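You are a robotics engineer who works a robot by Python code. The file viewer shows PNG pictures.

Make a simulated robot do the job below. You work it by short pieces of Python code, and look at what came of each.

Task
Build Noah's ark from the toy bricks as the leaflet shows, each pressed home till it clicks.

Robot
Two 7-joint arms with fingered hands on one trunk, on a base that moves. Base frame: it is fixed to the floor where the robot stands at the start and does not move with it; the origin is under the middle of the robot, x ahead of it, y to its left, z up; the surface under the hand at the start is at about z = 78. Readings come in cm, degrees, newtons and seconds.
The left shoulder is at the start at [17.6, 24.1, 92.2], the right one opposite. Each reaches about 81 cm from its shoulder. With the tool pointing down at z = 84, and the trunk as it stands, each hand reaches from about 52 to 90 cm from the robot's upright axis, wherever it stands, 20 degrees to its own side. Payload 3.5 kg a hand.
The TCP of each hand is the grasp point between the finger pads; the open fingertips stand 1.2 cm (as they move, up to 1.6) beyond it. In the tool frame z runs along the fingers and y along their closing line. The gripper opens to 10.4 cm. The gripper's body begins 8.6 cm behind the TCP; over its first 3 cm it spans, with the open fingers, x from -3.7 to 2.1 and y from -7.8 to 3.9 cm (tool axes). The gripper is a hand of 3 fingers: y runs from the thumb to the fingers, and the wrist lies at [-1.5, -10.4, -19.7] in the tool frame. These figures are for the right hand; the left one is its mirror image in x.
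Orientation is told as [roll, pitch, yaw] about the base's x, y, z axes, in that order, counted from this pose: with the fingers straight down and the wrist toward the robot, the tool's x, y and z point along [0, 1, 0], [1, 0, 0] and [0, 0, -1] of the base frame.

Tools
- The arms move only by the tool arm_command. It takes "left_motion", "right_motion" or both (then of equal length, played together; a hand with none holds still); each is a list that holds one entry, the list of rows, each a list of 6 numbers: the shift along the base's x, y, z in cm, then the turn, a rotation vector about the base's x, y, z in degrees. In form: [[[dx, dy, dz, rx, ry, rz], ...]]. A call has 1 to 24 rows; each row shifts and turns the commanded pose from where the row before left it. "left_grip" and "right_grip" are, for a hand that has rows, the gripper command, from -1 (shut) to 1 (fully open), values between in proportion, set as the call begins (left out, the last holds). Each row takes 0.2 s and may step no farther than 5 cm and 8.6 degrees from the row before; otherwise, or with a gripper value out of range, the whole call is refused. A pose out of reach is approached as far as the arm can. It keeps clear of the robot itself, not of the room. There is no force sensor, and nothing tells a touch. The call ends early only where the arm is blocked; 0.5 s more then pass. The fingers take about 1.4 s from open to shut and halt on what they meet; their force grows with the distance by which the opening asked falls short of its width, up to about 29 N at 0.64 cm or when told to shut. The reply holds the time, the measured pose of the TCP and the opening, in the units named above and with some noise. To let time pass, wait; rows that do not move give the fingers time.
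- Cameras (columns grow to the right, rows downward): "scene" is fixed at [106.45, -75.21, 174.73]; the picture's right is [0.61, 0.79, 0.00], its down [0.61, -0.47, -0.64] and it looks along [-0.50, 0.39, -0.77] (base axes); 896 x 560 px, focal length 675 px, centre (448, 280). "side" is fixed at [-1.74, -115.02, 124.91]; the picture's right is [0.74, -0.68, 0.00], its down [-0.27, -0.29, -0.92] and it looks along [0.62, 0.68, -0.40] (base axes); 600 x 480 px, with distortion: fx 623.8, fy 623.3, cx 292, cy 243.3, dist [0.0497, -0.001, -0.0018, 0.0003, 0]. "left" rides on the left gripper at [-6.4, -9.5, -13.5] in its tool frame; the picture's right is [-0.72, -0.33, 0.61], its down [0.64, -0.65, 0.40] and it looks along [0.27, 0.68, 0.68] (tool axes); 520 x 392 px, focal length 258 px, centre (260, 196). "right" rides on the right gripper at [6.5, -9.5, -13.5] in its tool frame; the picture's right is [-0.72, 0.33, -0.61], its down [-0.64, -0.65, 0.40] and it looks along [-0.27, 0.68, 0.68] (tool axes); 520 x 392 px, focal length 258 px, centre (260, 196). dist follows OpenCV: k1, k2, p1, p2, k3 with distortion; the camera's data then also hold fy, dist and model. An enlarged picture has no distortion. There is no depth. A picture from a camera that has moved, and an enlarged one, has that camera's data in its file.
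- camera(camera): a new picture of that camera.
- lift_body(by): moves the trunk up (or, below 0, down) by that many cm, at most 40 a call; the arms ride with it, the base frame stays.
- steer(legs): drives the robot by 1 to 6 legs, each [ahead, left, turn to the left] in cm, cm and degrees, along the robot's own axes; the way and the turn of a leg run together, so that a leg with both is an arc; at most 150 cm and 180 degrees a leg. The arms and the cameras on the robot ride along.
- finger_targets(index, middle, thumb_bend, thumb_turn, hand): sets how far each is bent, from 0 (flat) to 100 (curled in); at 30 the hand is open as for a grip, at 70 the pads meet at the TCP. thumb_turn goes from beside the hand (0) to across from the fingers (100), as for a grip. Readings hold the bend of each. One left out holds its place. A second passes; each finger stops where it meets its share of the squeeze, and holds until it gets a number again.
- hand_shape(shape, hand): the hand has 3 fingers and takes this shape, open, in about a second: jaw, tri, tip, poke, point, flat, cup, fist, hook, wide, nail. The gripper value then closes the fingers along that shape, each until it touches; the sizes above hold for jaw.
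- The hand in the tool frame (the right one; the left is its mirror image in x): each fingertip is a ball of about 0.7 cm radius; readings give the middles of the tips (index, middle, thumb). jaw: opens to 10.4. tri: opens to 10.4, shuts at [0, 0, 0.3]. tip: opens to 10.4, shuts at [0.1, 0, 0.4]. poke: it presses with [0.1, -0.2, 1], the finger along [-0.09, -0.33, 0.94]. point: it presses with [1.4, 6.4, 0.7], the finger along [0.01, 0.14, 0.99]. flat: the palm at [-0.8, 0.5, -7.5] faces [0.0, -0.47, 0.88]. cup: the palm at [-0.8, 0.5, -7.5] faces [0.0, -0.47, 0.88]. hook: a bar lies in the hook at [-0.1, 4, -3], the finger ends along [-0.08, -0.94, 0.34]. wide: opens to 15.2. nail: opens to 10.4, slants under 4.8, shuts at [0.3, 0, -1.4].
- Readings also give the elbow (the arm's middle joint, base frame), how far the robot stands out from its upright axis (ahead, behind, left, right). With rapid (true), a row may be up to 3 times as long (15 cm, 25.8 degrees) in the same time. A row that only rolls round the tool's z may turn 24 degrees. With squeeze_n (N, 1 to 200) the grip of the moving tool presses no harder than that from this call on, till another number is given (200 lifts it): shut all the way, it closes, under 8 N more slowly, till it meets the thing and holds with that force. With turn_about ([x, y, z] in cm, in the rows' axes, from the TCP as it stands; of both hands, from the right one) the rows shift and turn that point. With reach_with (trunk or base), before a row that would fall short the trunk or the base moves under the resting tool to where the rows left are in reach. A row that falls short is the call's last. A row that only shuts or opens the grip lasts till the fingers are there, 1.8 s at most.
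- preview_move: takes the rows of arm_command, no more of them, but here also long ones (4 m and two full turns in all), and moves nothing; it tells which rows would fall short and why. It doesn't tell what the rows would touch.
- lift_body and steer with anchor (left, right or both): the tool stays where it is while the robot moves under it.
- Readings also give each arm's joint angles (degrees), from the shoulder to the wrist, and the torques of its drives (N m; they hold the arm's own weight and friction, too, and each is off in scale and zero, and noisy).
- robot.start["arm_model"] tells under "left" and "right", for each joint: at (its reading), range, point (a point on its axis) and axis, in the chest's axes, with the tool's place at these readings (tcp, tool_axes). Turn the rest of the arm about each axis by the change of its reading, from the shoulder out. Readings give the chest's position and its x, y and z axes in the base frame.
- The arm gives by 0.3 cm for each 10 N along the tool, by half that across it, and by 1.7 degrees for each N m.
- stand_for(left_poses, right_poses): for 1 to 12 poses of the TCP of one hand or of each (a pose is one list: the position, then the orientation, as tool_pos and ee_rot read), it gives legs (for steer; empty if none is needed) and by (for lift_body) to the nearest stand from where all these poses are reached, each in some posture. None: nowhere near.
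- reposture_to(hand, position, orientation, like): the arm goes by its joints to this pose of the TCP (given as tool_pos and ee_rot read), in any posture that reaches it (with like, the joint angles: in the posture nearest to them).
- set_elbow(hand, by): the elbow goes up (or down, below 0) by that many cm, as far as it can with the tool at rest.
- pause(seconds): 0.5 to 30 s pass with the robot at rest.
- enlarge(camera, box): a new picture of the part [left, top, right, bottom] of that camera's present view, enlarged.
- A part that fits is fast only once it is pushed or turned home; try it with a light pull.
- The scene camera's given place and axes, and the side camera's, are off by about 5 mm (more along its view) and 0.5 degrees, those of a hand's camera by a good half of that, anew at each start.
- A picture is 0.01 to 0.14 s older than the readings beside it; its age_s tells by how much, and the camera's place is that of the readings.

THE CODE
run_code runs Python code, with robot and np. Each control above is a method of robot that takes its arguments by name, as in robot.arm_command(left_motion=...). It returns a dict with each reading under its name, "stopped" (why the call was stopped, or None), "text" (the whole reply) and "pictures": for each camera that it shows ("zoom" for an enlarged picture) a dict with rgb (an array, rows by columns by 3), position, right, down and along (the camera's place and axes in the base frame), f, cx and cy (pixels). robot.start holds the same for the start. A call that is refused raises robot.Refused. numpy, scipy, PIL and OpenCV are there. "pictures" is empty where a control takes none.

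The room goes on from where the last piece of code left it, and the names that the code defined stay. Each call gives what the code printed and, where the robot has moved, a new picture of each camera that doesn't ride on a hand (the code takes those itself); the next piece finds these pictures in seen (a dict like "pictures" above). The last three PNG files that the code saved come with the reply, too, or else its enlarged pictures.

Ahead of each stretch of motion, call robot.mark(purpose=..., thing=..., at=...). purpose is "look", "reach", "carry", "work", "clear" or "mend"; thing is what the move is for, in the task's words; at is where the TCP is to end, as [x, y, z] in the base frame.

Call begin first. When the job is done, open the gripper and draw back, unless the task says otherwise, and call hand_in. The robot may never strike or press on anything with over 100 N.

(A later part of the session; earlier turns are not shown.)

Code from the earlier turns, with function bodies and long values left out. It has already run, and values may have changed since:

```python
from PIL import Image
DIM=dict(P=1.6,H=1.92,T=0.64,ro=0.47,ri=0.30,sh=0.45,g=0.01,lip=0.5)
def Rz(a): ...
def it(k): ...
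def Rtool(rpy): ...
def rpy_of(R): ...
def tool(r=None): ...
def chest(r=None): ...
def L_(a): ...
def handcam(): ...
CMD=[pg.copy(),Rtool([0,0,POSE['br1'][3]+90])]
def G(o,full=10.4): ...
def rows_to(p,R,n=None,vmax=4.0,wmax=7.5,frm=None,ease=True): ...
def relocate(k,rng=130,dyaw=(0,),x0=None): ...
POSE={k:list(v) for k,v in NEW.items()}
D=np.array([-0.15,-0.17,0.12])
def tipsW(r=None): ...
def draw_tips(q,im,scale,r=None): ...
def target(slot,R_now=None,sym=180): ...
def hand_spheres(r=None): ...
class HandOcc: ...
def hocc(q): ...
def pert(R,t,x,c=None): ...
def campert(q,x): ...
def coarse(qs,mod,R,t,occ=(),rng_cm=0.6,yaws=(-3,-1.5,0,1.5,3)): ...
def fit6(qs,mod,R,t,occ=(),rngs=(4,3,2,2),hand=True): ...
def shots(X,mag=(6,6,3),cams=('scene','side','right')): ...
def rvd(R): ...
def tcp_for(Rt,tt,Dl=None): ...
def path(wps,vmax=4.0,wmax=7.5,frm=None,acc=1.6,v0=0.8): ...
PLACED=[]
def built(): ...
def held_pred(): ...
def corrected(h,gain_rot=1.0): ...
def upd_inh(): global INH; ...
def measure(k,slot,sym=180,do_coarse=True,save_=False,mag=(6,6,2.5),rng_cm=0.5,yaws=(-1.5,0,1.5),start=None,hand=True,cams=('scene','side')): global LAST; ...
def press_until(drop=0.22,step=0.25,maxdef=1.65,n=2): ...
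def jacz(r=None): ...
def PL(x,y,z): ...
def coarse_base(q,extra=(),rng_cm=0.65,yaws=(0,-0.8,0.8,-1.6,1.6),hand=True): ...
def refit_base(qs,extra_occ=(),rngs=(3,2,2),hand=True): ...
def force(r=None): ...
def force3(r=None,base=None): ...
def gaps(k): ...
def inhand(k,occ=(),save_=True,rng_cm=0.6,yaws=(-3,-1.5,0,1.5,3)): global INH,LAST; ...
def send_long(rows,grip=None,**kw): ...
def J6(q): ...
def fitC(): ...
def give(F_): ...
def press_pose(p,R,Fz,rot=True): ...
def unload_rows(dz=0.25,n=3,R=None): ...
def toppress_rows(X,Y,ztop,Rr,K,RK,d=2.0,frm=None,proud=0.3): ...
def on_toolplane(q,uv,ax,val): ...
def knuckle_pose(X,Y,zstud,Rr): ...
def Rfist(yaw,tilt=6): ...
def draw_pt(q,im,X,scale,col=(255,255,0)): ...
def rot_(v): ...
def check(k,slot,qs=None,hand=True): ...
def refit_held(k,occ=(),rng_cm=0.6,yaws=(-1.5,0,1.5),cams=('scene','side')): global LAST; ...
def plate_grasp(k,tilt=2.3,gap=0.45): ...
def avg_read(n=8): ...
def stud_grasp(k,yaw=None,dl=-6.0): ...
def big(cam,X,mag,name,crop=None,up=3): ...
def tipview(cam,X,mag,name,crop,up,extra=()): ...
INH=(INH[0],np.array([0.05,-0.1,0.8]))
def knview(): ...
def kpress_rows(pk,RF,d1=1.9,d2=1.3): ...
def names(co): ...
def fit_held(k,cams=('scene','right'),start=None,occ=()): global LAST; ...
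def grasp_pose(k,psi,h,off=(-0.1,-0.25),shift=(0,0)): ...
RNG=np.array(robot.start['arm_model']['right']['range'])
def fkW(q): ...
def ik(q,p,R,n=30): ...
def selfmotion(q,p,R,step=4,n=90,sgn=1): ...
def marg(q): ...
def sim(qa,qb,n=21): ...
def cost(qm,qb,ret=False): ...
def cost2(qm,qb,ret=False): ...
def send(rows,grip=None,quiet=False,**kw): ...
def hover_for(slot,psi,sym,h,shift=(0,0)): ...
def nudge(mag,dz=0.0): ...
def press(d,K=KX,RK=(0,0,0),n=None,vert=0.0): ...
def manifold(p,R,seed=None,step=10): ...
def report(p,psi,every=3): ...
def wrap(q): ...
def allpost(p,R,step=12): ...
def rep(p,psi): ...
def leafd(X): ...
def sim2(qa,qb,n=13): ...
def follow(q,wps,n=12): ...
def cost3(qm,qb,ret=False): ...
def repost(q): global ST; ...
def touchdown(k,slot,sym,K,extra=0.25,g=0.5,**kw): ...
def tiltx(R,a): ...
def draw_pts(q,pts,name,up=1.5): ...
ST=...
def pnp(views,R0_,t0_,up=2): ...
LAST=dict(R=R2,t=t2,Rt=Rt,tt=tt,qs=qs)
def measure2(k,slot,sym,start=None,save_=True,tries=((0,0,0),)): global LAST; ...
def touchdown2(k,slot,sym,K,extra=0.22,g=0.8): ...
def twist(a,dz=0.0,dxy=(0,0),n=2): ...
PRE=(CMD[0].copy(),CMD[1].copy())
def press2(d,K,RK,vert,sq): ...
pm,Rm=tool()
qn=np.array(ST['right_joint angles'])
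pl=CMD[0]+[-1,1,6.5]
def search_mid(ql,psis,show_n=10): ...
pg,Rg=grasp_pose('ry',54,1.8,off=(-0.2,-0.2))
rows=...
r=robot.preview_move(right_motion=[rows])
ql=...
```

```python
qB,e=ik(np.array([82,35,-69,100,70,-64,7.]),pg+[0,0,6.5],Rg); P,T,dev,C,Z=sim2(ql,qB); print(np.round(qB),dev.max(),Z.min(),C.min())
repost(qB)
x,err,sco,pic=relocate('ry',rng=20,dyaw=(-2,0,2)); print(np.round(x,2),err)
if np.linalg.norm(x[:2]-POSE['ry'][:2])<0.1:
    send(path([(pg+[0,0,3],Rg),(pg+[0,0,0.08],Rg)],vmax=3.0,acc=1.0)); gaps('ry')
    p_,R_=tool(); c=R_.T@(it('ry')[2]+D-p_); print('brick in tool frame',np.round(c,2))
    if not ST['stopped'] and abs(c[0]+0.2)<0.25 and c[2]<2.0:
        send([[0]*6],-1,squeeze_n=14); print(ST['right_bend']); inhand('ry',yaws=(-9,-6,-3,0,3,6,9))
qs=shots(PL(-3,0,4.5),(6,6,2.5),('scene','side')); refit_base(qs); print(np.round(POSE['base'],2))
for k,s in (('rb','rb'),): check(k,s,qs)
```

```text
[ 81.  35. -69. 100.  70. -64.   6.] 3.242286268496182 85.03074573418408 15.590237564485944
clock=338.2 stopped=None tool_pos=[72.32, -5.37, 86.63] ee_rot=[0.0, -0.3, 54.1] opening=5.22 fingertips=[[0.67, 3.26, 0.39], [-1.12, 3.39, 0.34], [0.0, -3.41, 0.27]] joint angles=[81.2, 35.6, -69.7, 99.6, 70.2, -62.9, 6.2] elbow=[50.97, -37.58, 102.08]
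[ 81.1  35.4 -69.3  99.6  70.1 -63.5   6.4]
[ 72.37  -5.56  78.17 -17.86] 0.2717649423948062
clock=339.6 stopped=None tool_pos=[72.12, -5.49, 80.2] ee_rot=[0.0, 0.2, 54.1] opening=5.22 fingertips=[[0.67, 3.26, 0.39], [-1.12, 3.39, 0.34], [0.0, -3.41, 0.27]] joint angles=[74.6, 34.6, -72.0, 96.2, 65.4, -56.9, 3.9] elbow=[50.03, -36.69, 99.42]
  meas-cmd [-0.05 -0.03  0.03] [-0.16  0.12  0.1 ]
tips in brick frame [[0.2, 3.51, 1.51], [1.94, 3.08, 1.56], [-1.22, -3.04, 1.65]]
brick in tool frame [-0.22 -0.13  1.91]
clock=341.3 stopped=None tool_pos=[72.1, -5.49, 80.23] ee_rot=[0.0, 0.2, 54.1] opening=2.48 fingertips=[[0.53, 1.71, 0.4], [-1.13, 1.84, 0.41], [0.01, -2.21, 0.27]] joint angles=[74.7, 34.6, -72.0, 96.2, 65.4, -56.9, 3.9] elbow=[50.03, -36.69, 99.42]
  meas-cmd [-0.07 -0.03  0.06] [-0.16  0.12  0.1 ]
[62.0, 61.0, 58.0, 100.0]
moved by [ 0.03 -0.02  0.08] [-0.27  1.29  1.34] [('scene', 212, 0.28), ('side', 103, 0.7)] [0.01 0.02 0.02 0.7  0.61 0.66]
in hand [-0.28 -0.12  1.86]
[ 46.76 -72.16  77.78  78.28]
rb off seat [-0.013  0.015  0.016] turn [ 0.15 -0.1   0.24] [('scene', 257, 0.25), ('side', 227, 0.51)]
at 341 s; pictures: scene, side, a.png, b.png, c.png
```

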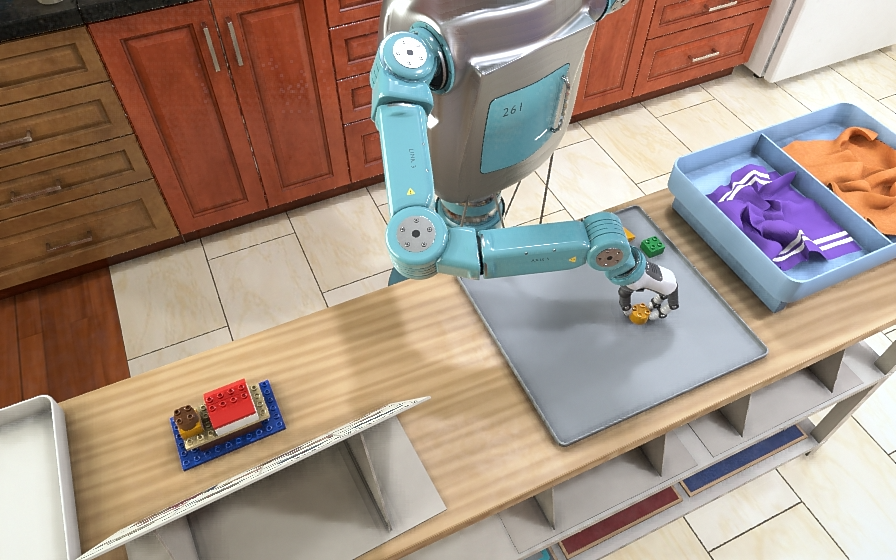

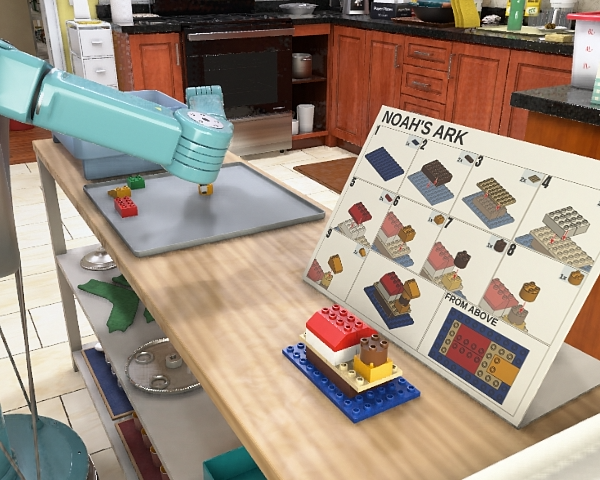

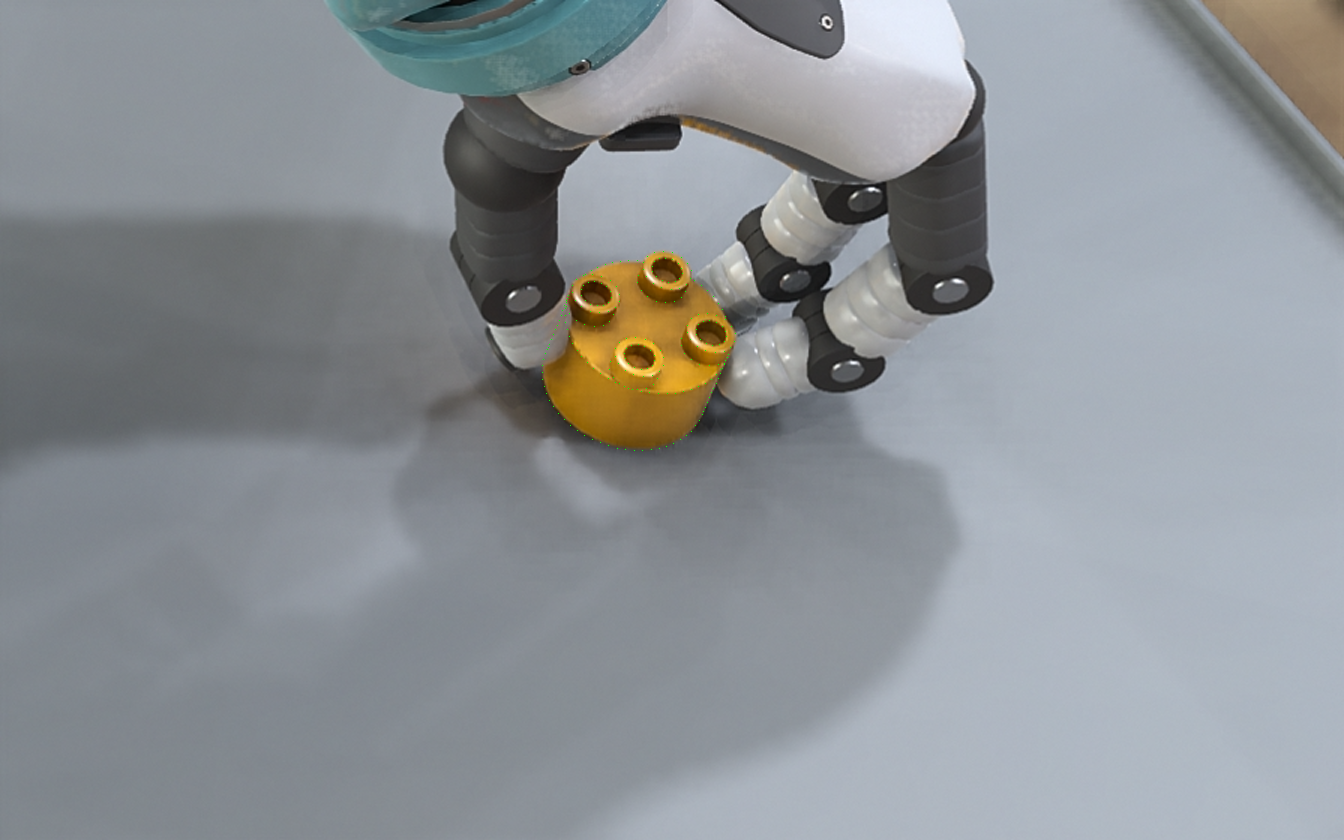

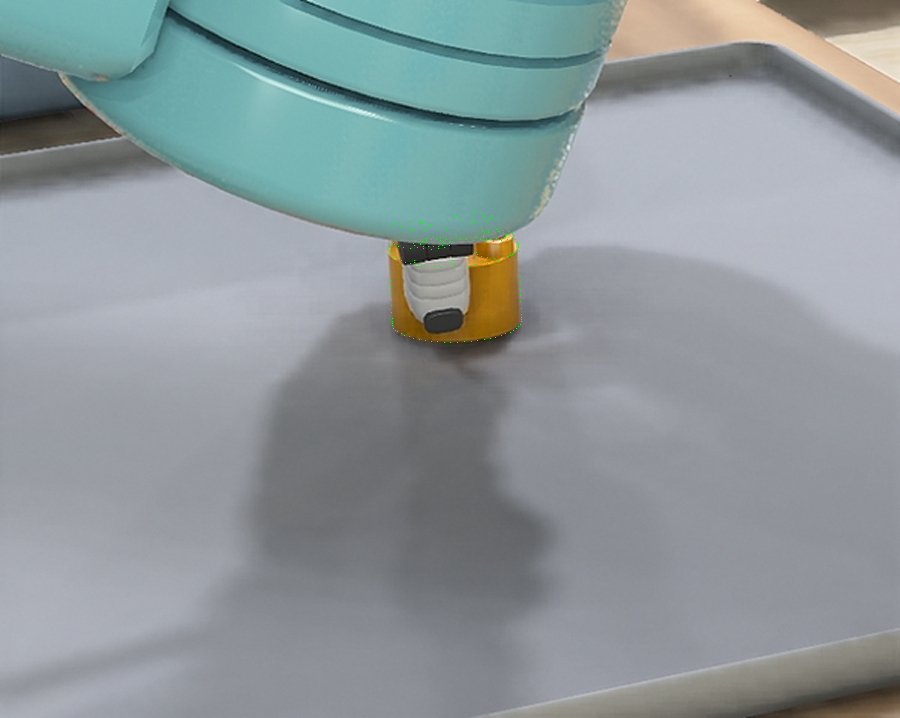

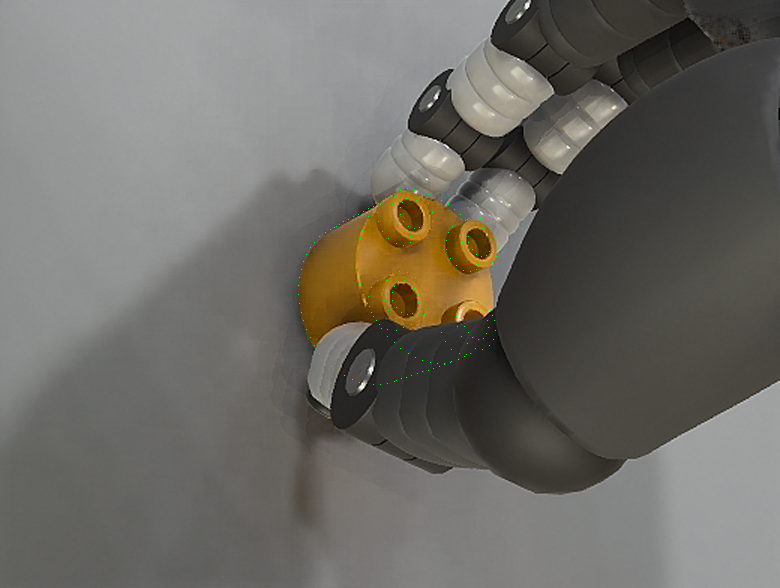

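```python
LAST['R']=Rz(POSE['ry'][3]+1.3); LAST['t'][2]=78.2; upd_inh()
ph,Rh=hover_for('ry',-30,90,1.1,shift=(0.2,-0.1)); print(ph,rpy_of(Rh))
rows=path([(CMD[0]+[0,-1.0,6.0],CMD[1]),((63,-30,89),Rtool([0,0,15])),((55,-48,91),Rtool([0,0,-15])),(ph+[-0.1,-0.3,4],Rh),(ph,Rh)],vmax=4.9,wmax=8.0,acc=1.8,v0=0.7)
r=robot.preview_move(right_motion=[rows[:24]]); print(len(rows),r['text'])
if 'every row' in r['text'] and len(rows)<=24:
    robot.mark(purpose='carry',thing='yellow round brick',at=L_(ph))
    send(rows); t0=np.array(ST['right_joint torques'])
    R,t,Rt,tt=measure2('ry','ry',90); print(np.round(INH[1],2)); print(give([0,0,30]))
```

```text
[ 46.0297652  -76.68764661  87.94961467] [-3.18055468e-15  2.00000000e-01 -3.10386710e+01]
21 every row is in reach
right fingertips at the last pose, as now bent (base frame): [[47.8, -77.1, 87.6], [47.0, -78.6, 87.6], [44.2, -75.6, 87.7]]
clock=346.1 stopped=None tool_pos=[46.08, -76.71, 88.02] ee_rot=[-0.2, 0.3, -31.1] opening=2.31 fingertips=[[0.47, 1.54, 0.41], [-1.07, 1.74, 0.29], [0.01, -2.21, 0.27]] joint angles=[82.9, 110.0, -88.7, 66.1, 115.6, -42.0, -20.7] elbow=[19.02, -51.42, 113.43]
  meas-cmd [ 0.05 -0.02  0.07] [-0.12  0.19 -0.06]
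base moved [ 0.   -0.    0.    0.02] | held-seat [-0.116  0.096  1.271] turn [ 1.19  0.57 -1.14] [('scene', 81, 0.3), ('side', 192, 0.41)] good [158, 206, 208, 206] | slip [-0.3  -0.25  0.1 ] [-0.2  1.1 -1.1]
[-0.64 -0.25  1.81]
(array([ 0.20367326, -0.43039453,  1.04024625]), array([-0.5003509 , -1.41902265, -0.59937466]))
at 346 s; pictures: scene, side, a.png, b.png
```

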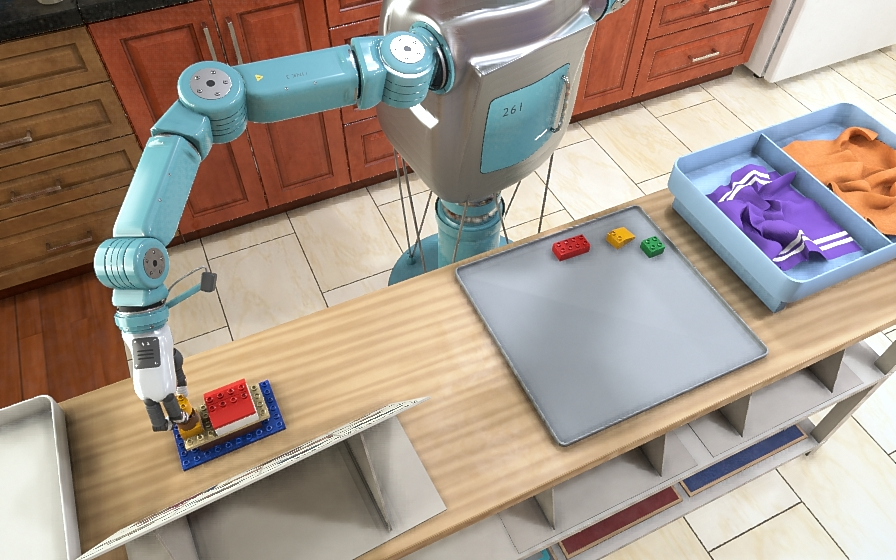

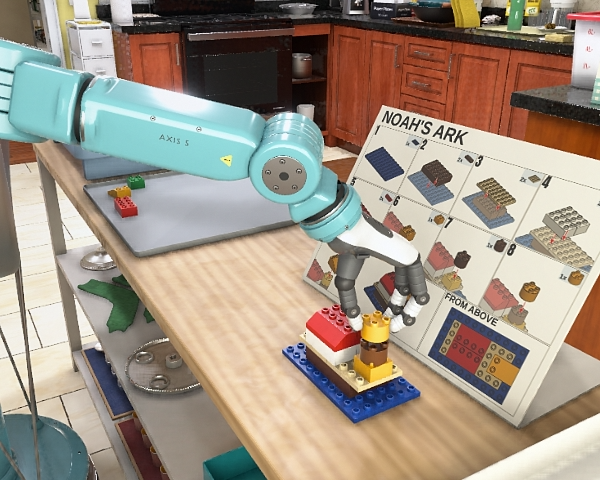

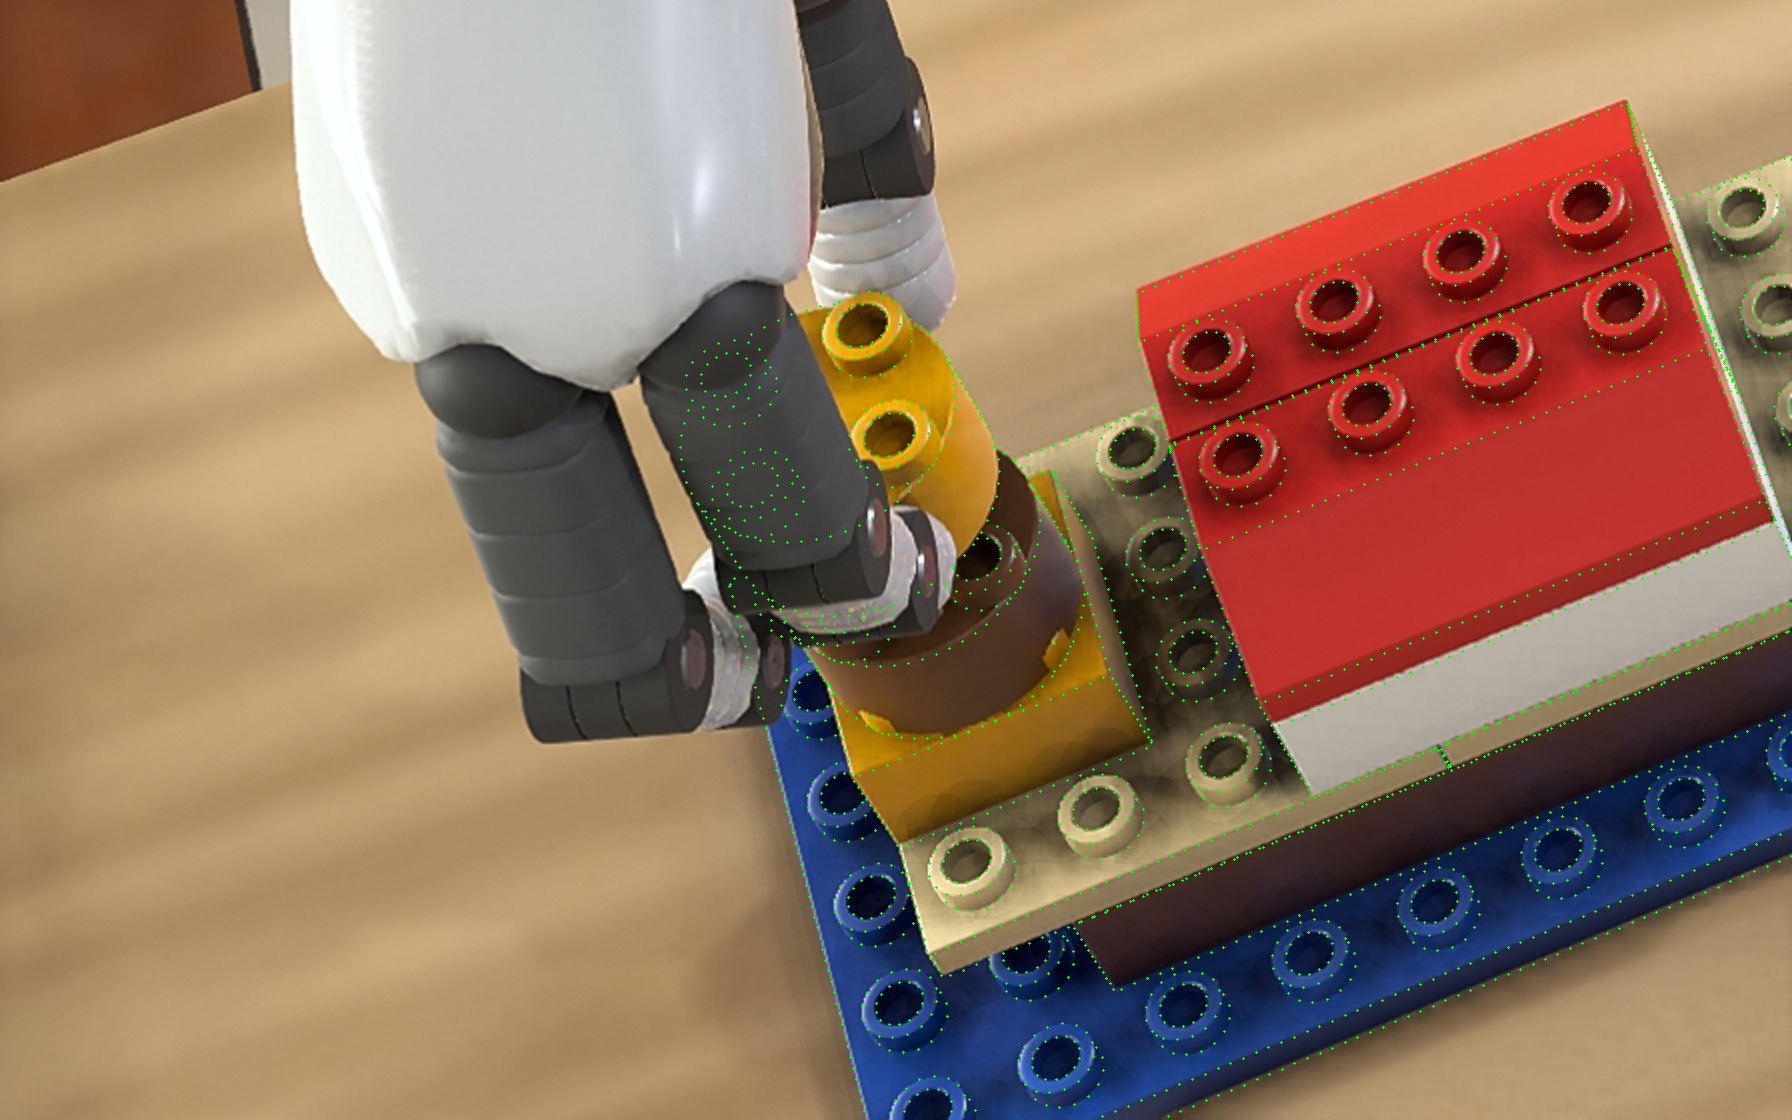

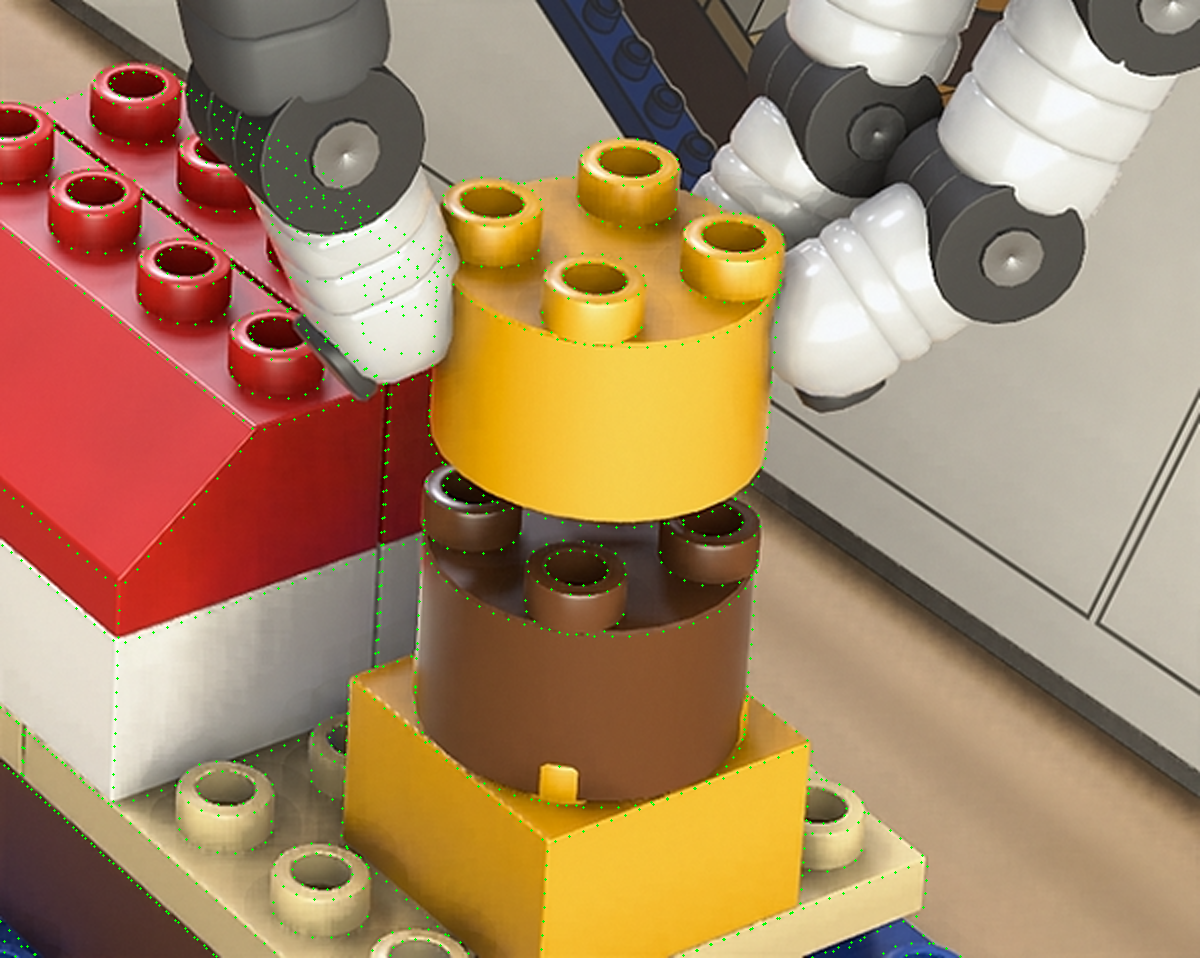

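```python
KE=np.array([-0.1,0.08,-1])
p_,R_=corrected(0.64,0.9); e=tool()[0]-CMD[0]
send(rows_to(p_+0.25*e,R_,n=3)); t0=np.array(ST['right_joint torques'])
R,t,Rt,tt=measure2('ry','ry',90)
if np.linalg.norm((t-tt)[:2])<0.2 and np.linalg.norm(rvd(R@Rt.T))<2 and (t-tt)[2]>0.48: R,t,Rt,tt=touchdown2('ry','ry',90,KE,extra=0.18,g=0.7)
```

```text
clock=346.9 stopped=None tool_pos=[46.14, -76.63, 87.34] ee_rot=[0.5, -0.6, -30.3] opening=2.31 fingertips=[[0.47, 1.54, 0.41], [-1.07, 1.74, 0.29], [0.01, -2.21, 0.27]] joint angles=[84.7, 109.9, -91.3, 65.7, 118.1, -40.8, -23.4] elbow=[19.11, -51.22, 112.85]
  meas-cmd [ 0.02 -0.03 -0.01] [-0.26  0.21 -0.28]
base moved [-0.   -0.    0.    0.02] | held-seat [ 0.011 -0.011  0.628] turn [ 0.14  0.21 -0.49] [('scene', 82, 0.41), ('side', 187, 0.43)] good [200, 200, 201, 200, 105, 108, 199] | slip [0.03 0.02 0.05] [-0.   0.  -0.1]
clock=347.9 stopped=None tool_pos=[46.13, -76.58, 86.92] ee_rot=[1.0, -0.7, -29.8] opening=2.28 fingertips=[[0.67, 1.55, 0.34], [-1.07, 1.74, 0.29], [0.11, -2.2, 0.33]] joint angles=[85.9, 109.5, -92.6, 64.7, 119.7, -40.9, -25.4] elbow=[19.33, -51.53, 112.99]
  meas-cmd [0.05 0.01 0.03] [ 0.   -0.   -0.12]
F [-0.6 -0.5  3.6]
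base moved [0.05 0.02 0.   0.05] | held-seat [-0.022  0.027  0.353] turn [0.12 0.6  0.03] [('scene', 77, 0.51), ('side', 193, 0.45)] good [133, 198, 196, 199, 95, 120, 197, 132] | slip [ 0.01 -0.07  0.15] [-0.8  0.4  0.1]
at 348 s; pictures: scene, side, a.png, b.png
```

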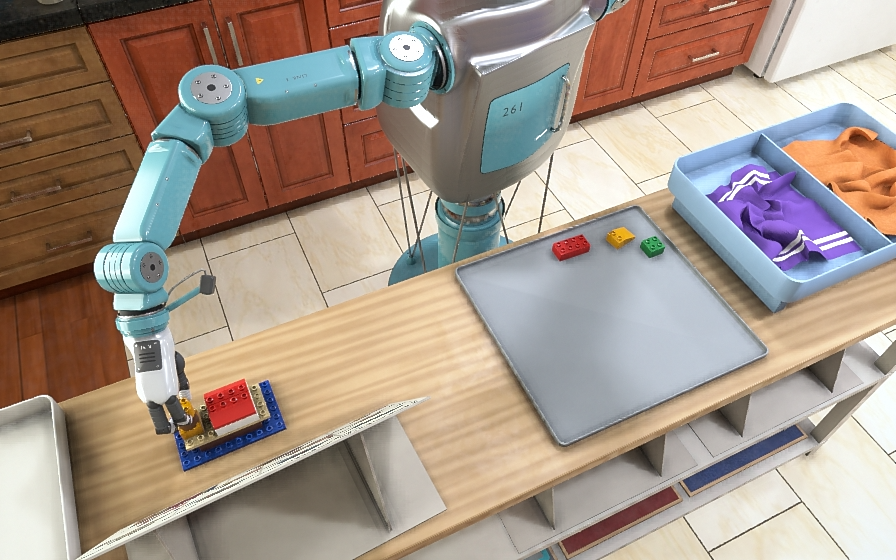

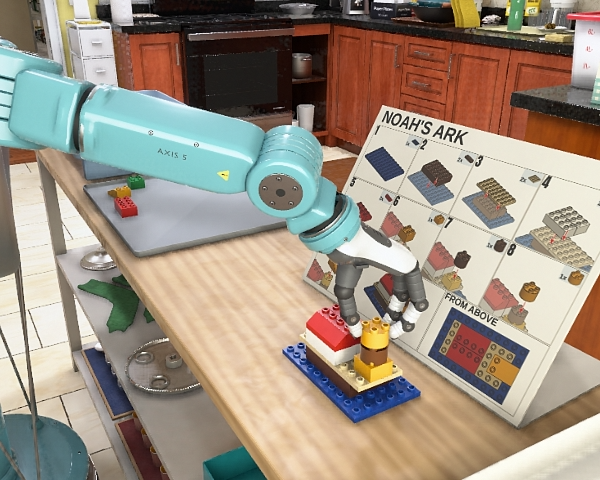

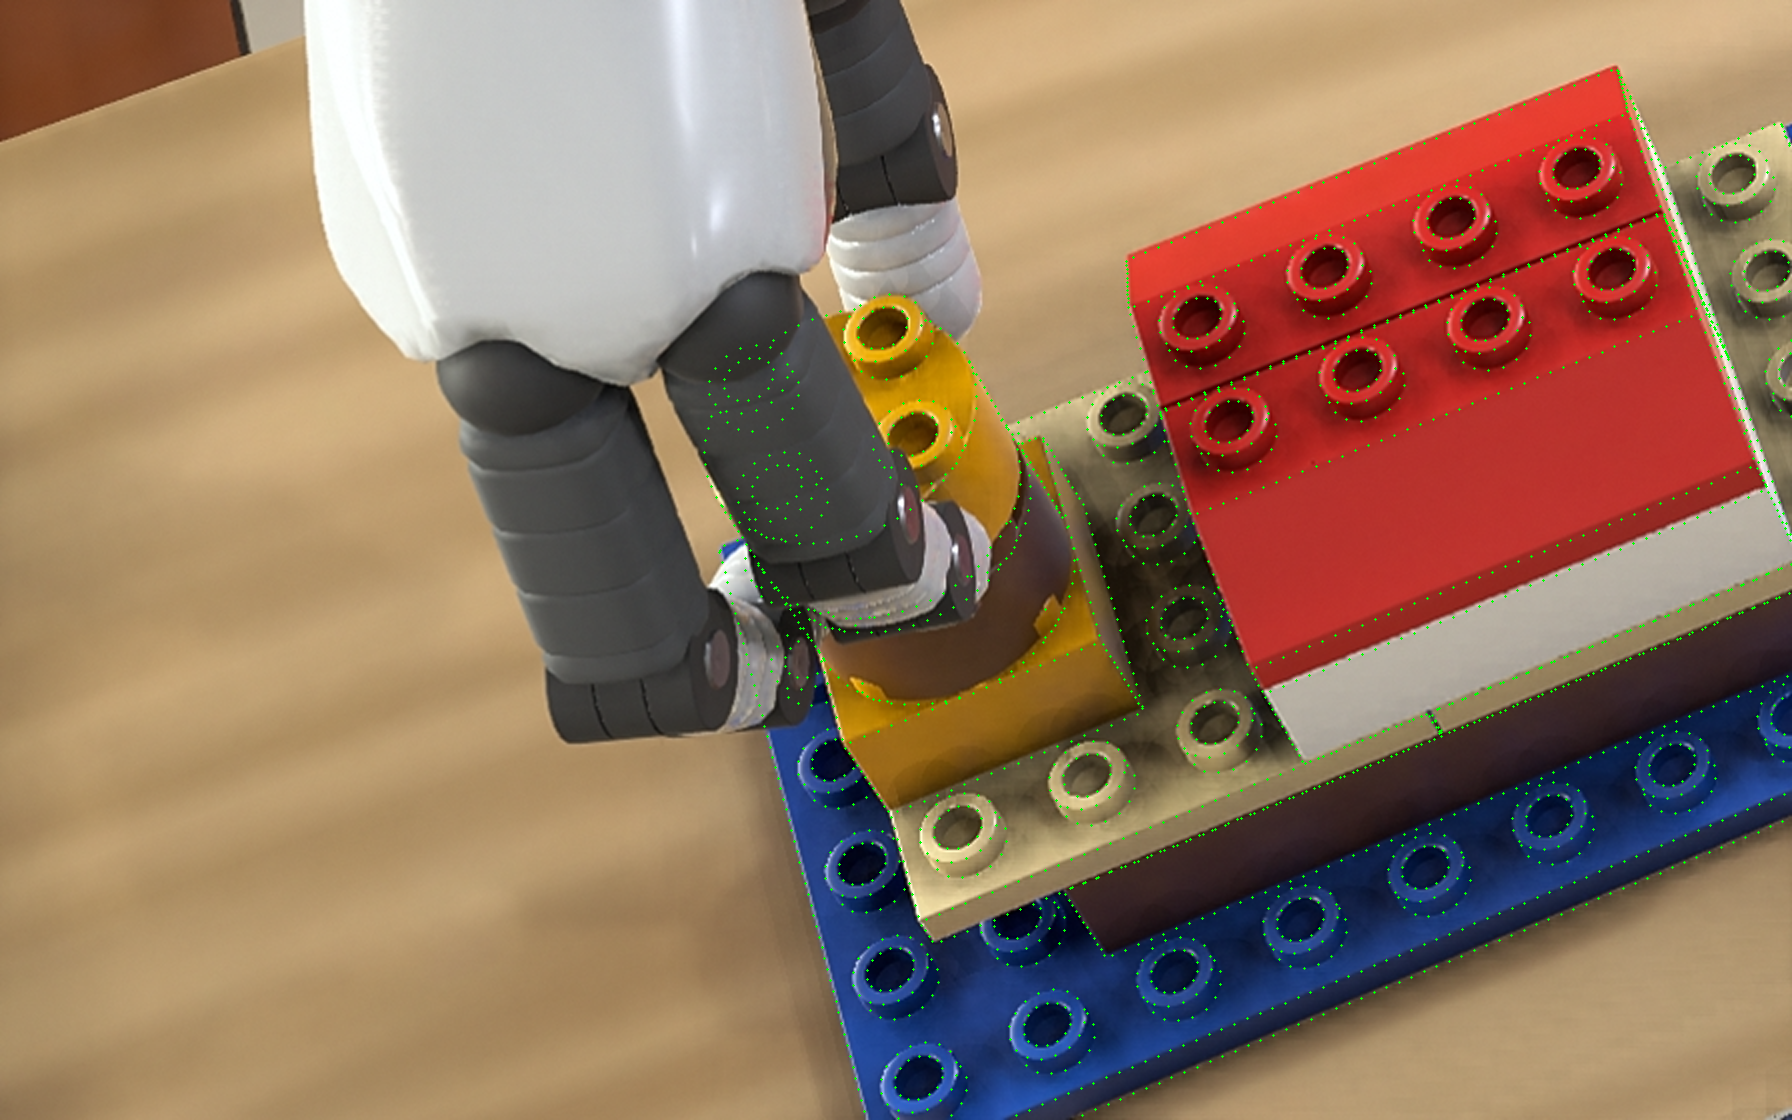

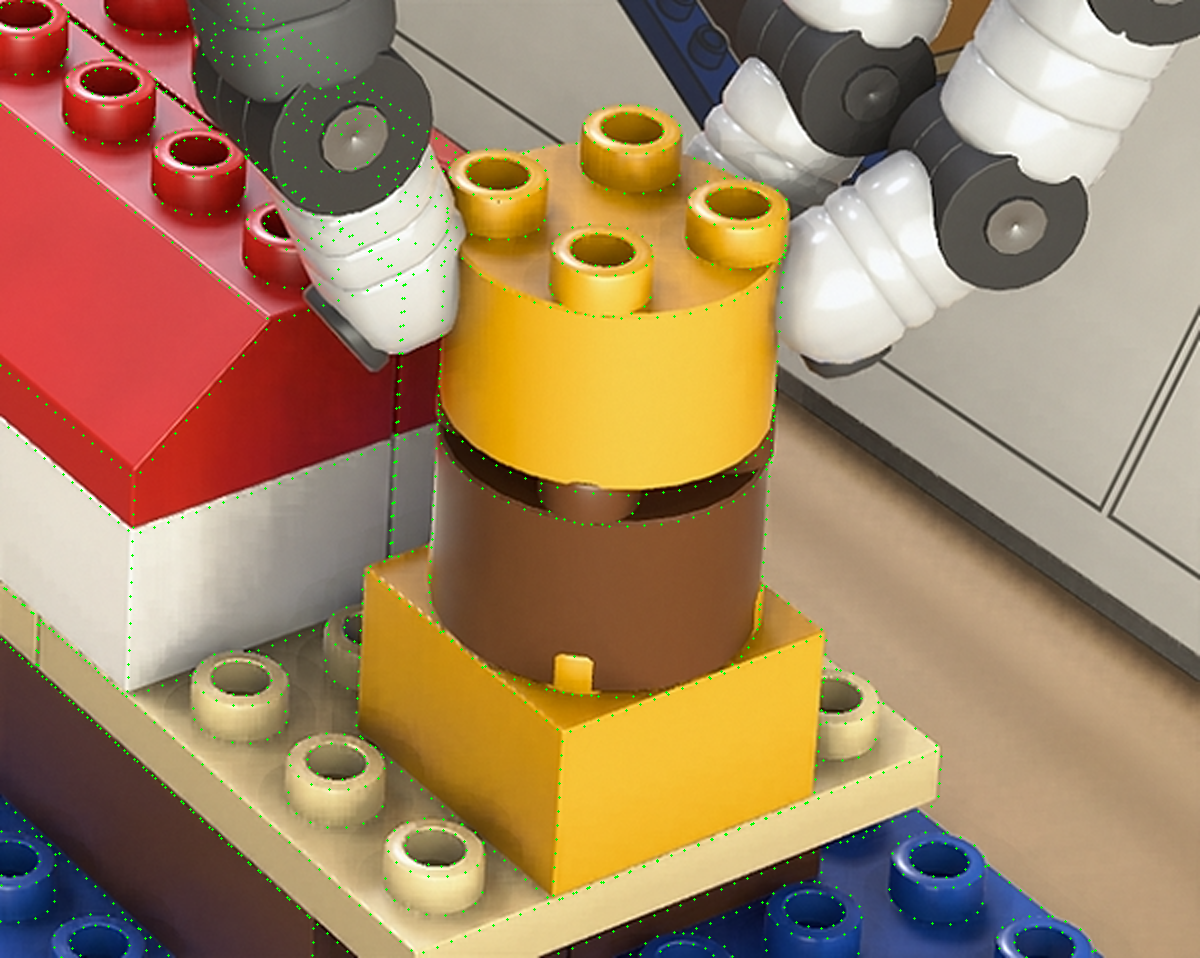

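```python
import inspect
robot.mark(purpose='work',thing='yellow round brick (giraffe neck)',at=L_(CMD[0]+[0,0,-0.4]))
PRE=(CMD[0].copy(),CMD[1].copy())
press2(0.85,KE,(0.3,0.8,0.2),0.5,24)
R,t,Rt,tt=measure2('ry','ry',90)
```

```text
clock=349.3 stopped=None tool_pos=[46.3, -76.32, 86.64] ee_rot=[0.7, -0.7, -29.8] opening=2.0 fingertips=[[0.48, 1.42, 0.42], [-1.21, 1.72, 0.31], [0.11, -2.16, 0.33]] joint angles=[85.9, 109.1, -93.8, 64.8, 120.1, -39.8, -25.5] elbow=[19.26, -51.48, 112.33]
  meas-cmd [0.31 0.21 1.1 ] [-0.52 -0.53 -0.29]
F [ 2.9 -1.2 16.8]
base moved [-0. -0.  0. -0.] | held-seat [-0.033  0.04   0.025] turn [ 0.1  -0.1   0.02] [('scene', 47, 0.6), ('side', 197, 0.44)] good [74, 181, 181, 183, 184, 112, 94] | slip [-0.18 -0.26 -0.05] [ 0.9 -0.3 -0. ]
at 349 s; pictures: scene, side, a.png, b.png
```

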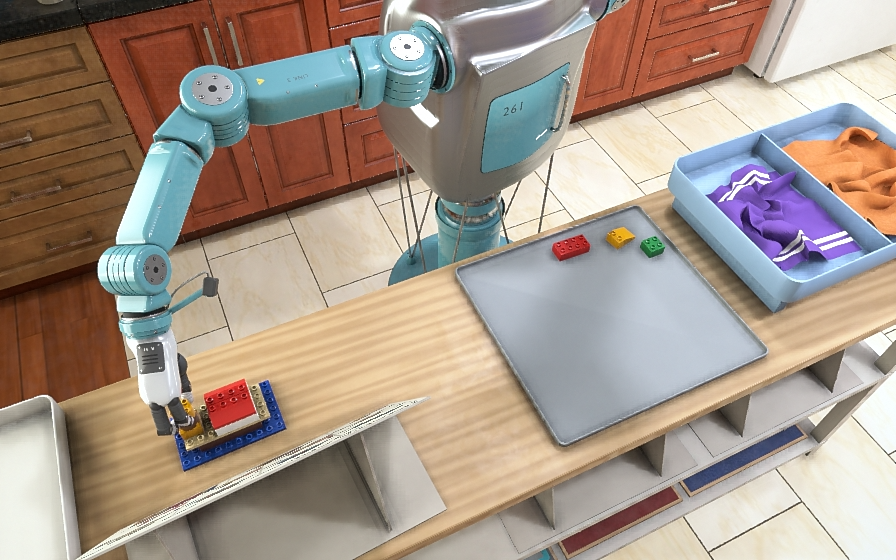

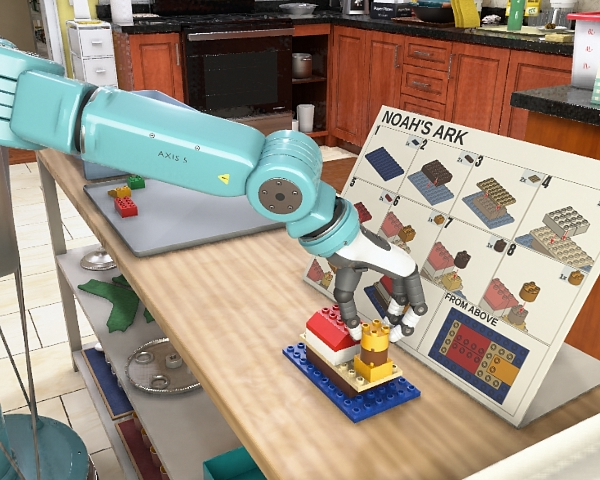

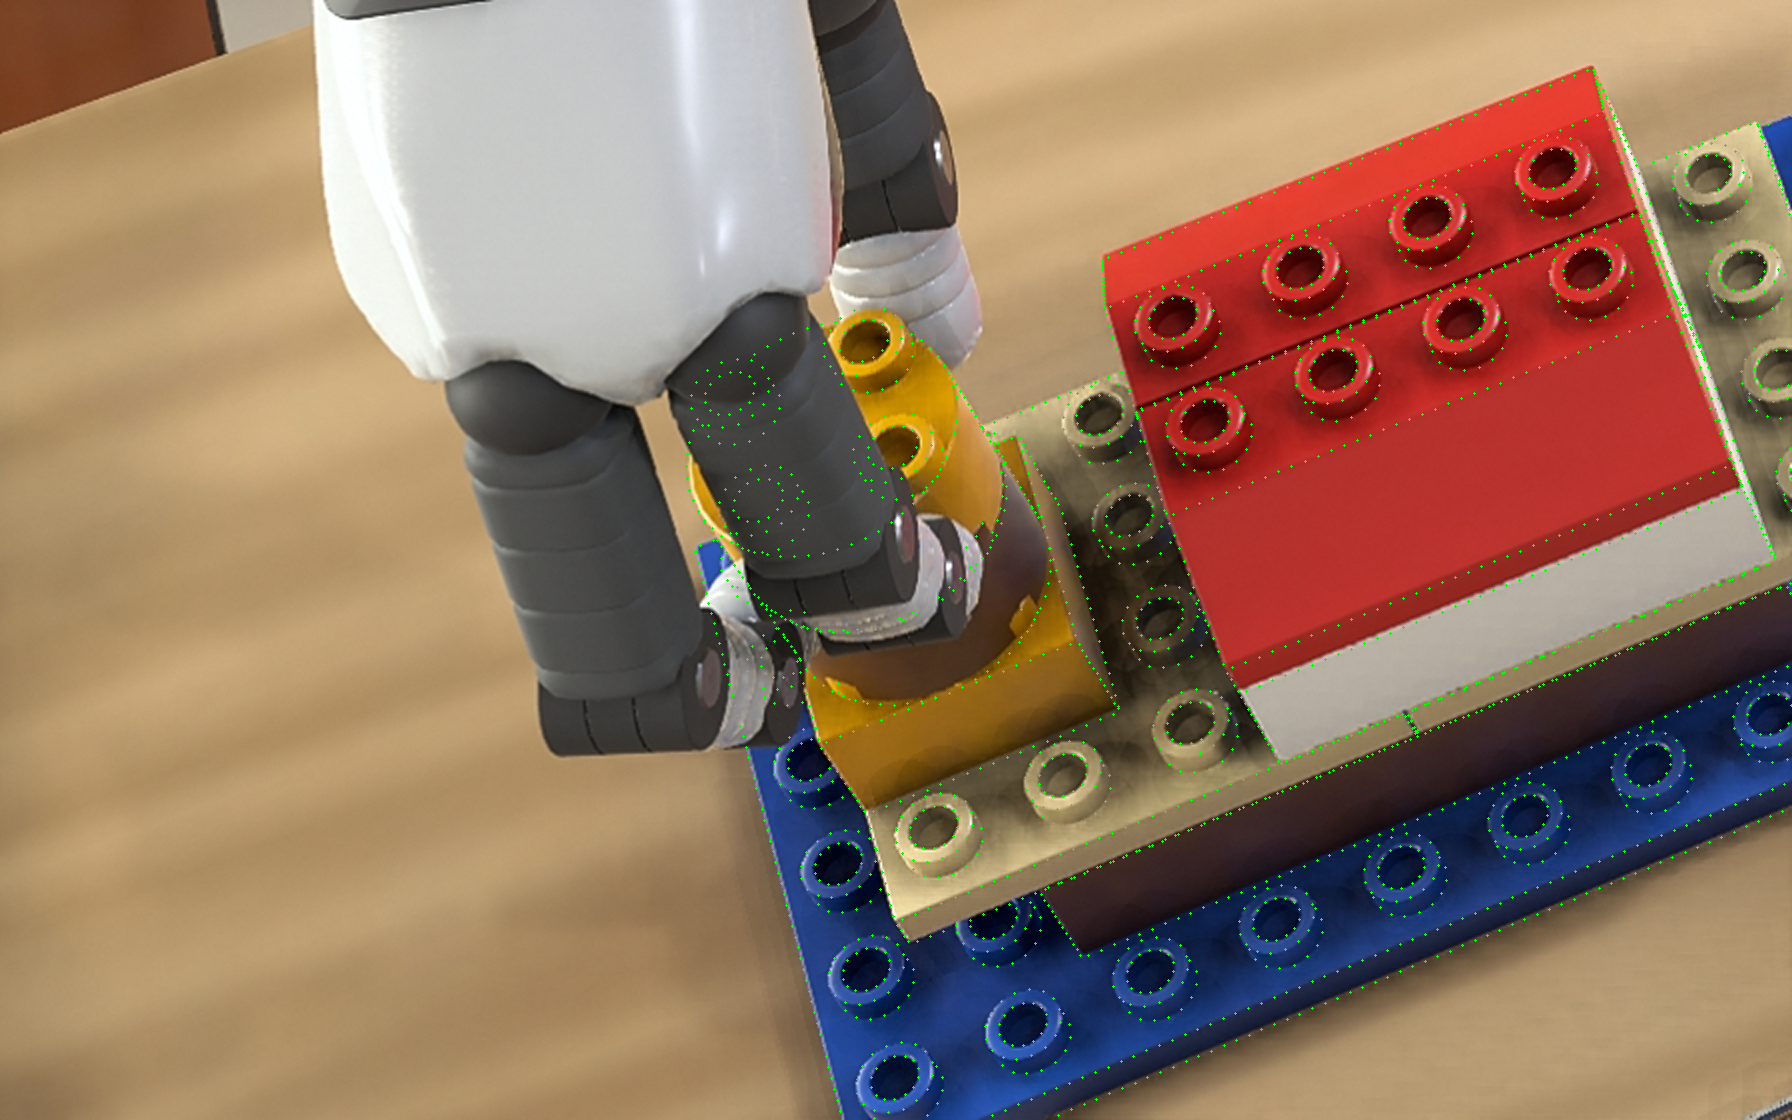

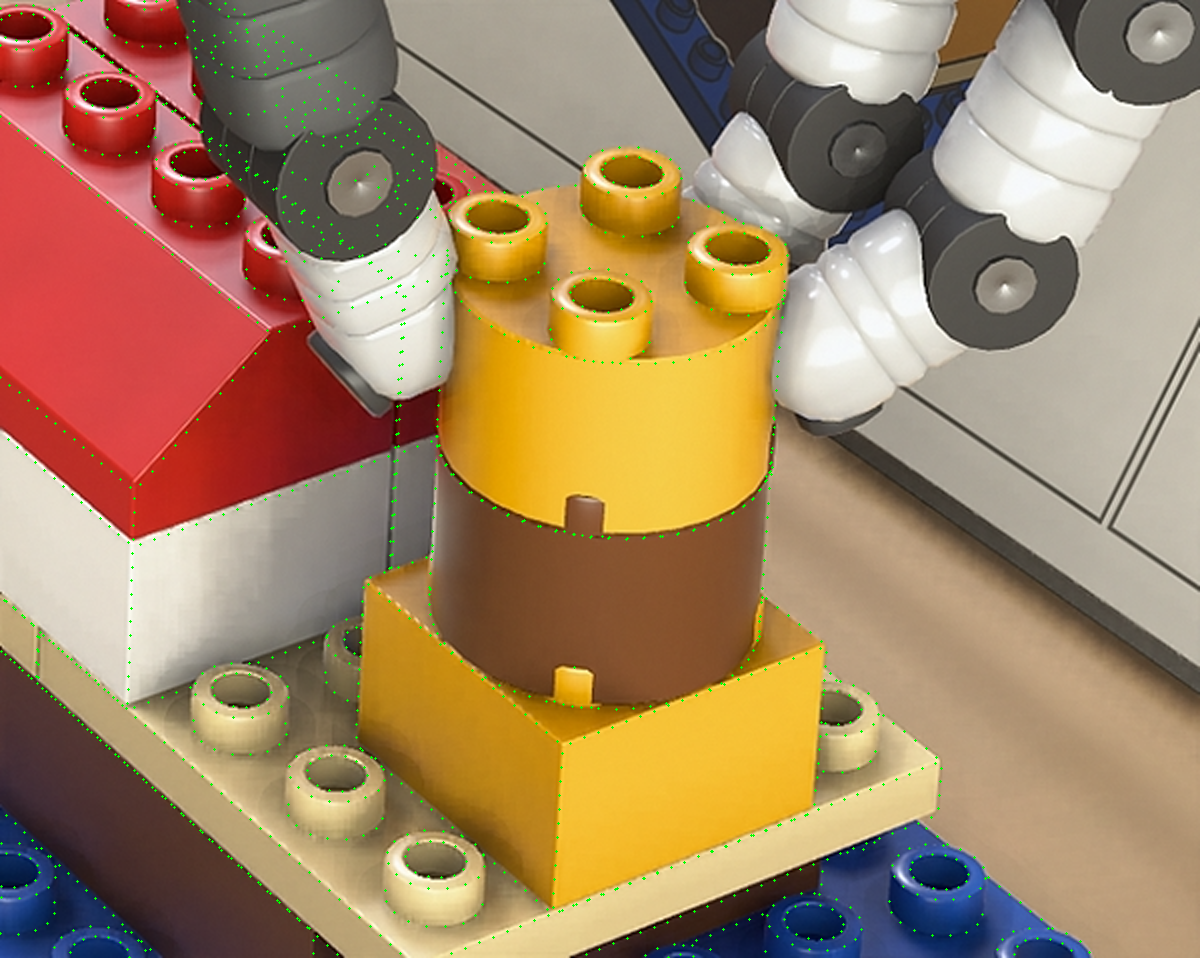

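```python
PLACED.append(('ry','ry'))
r=robot.enlarge(camera='side',box=[345,315,405,385]); Image.fromarray(r['pictures']['zoom']['rgb']).save('a.png')
r=robot.enlarge(camera='side',box=[410,280,550,410]); Image.fromarray(r['pictures']['zoom']['rgb']).save('b.png')
r=robot.enlarge(camera='scene',box=[545,205,685,295]); Image.fromarray(r['pictures']['zoom']['rgb']).save('c.png')
print(POSE['head'],DIM.get('head') if isinstance(DIM,dict) else DIM)
print(RNG)
```

```text
[  57.51665879    5.81341013   78.17218859 -180.6094097 ] None
[[ -66.  170.]
 [ -23.  147.]
 [-147.  147.]
 [   2.  144.]
 [-164.  164.]
 [-115.  115.]
 [-172.  172.]]
at 349 s; pictures: a.png, b.png, c.png
```

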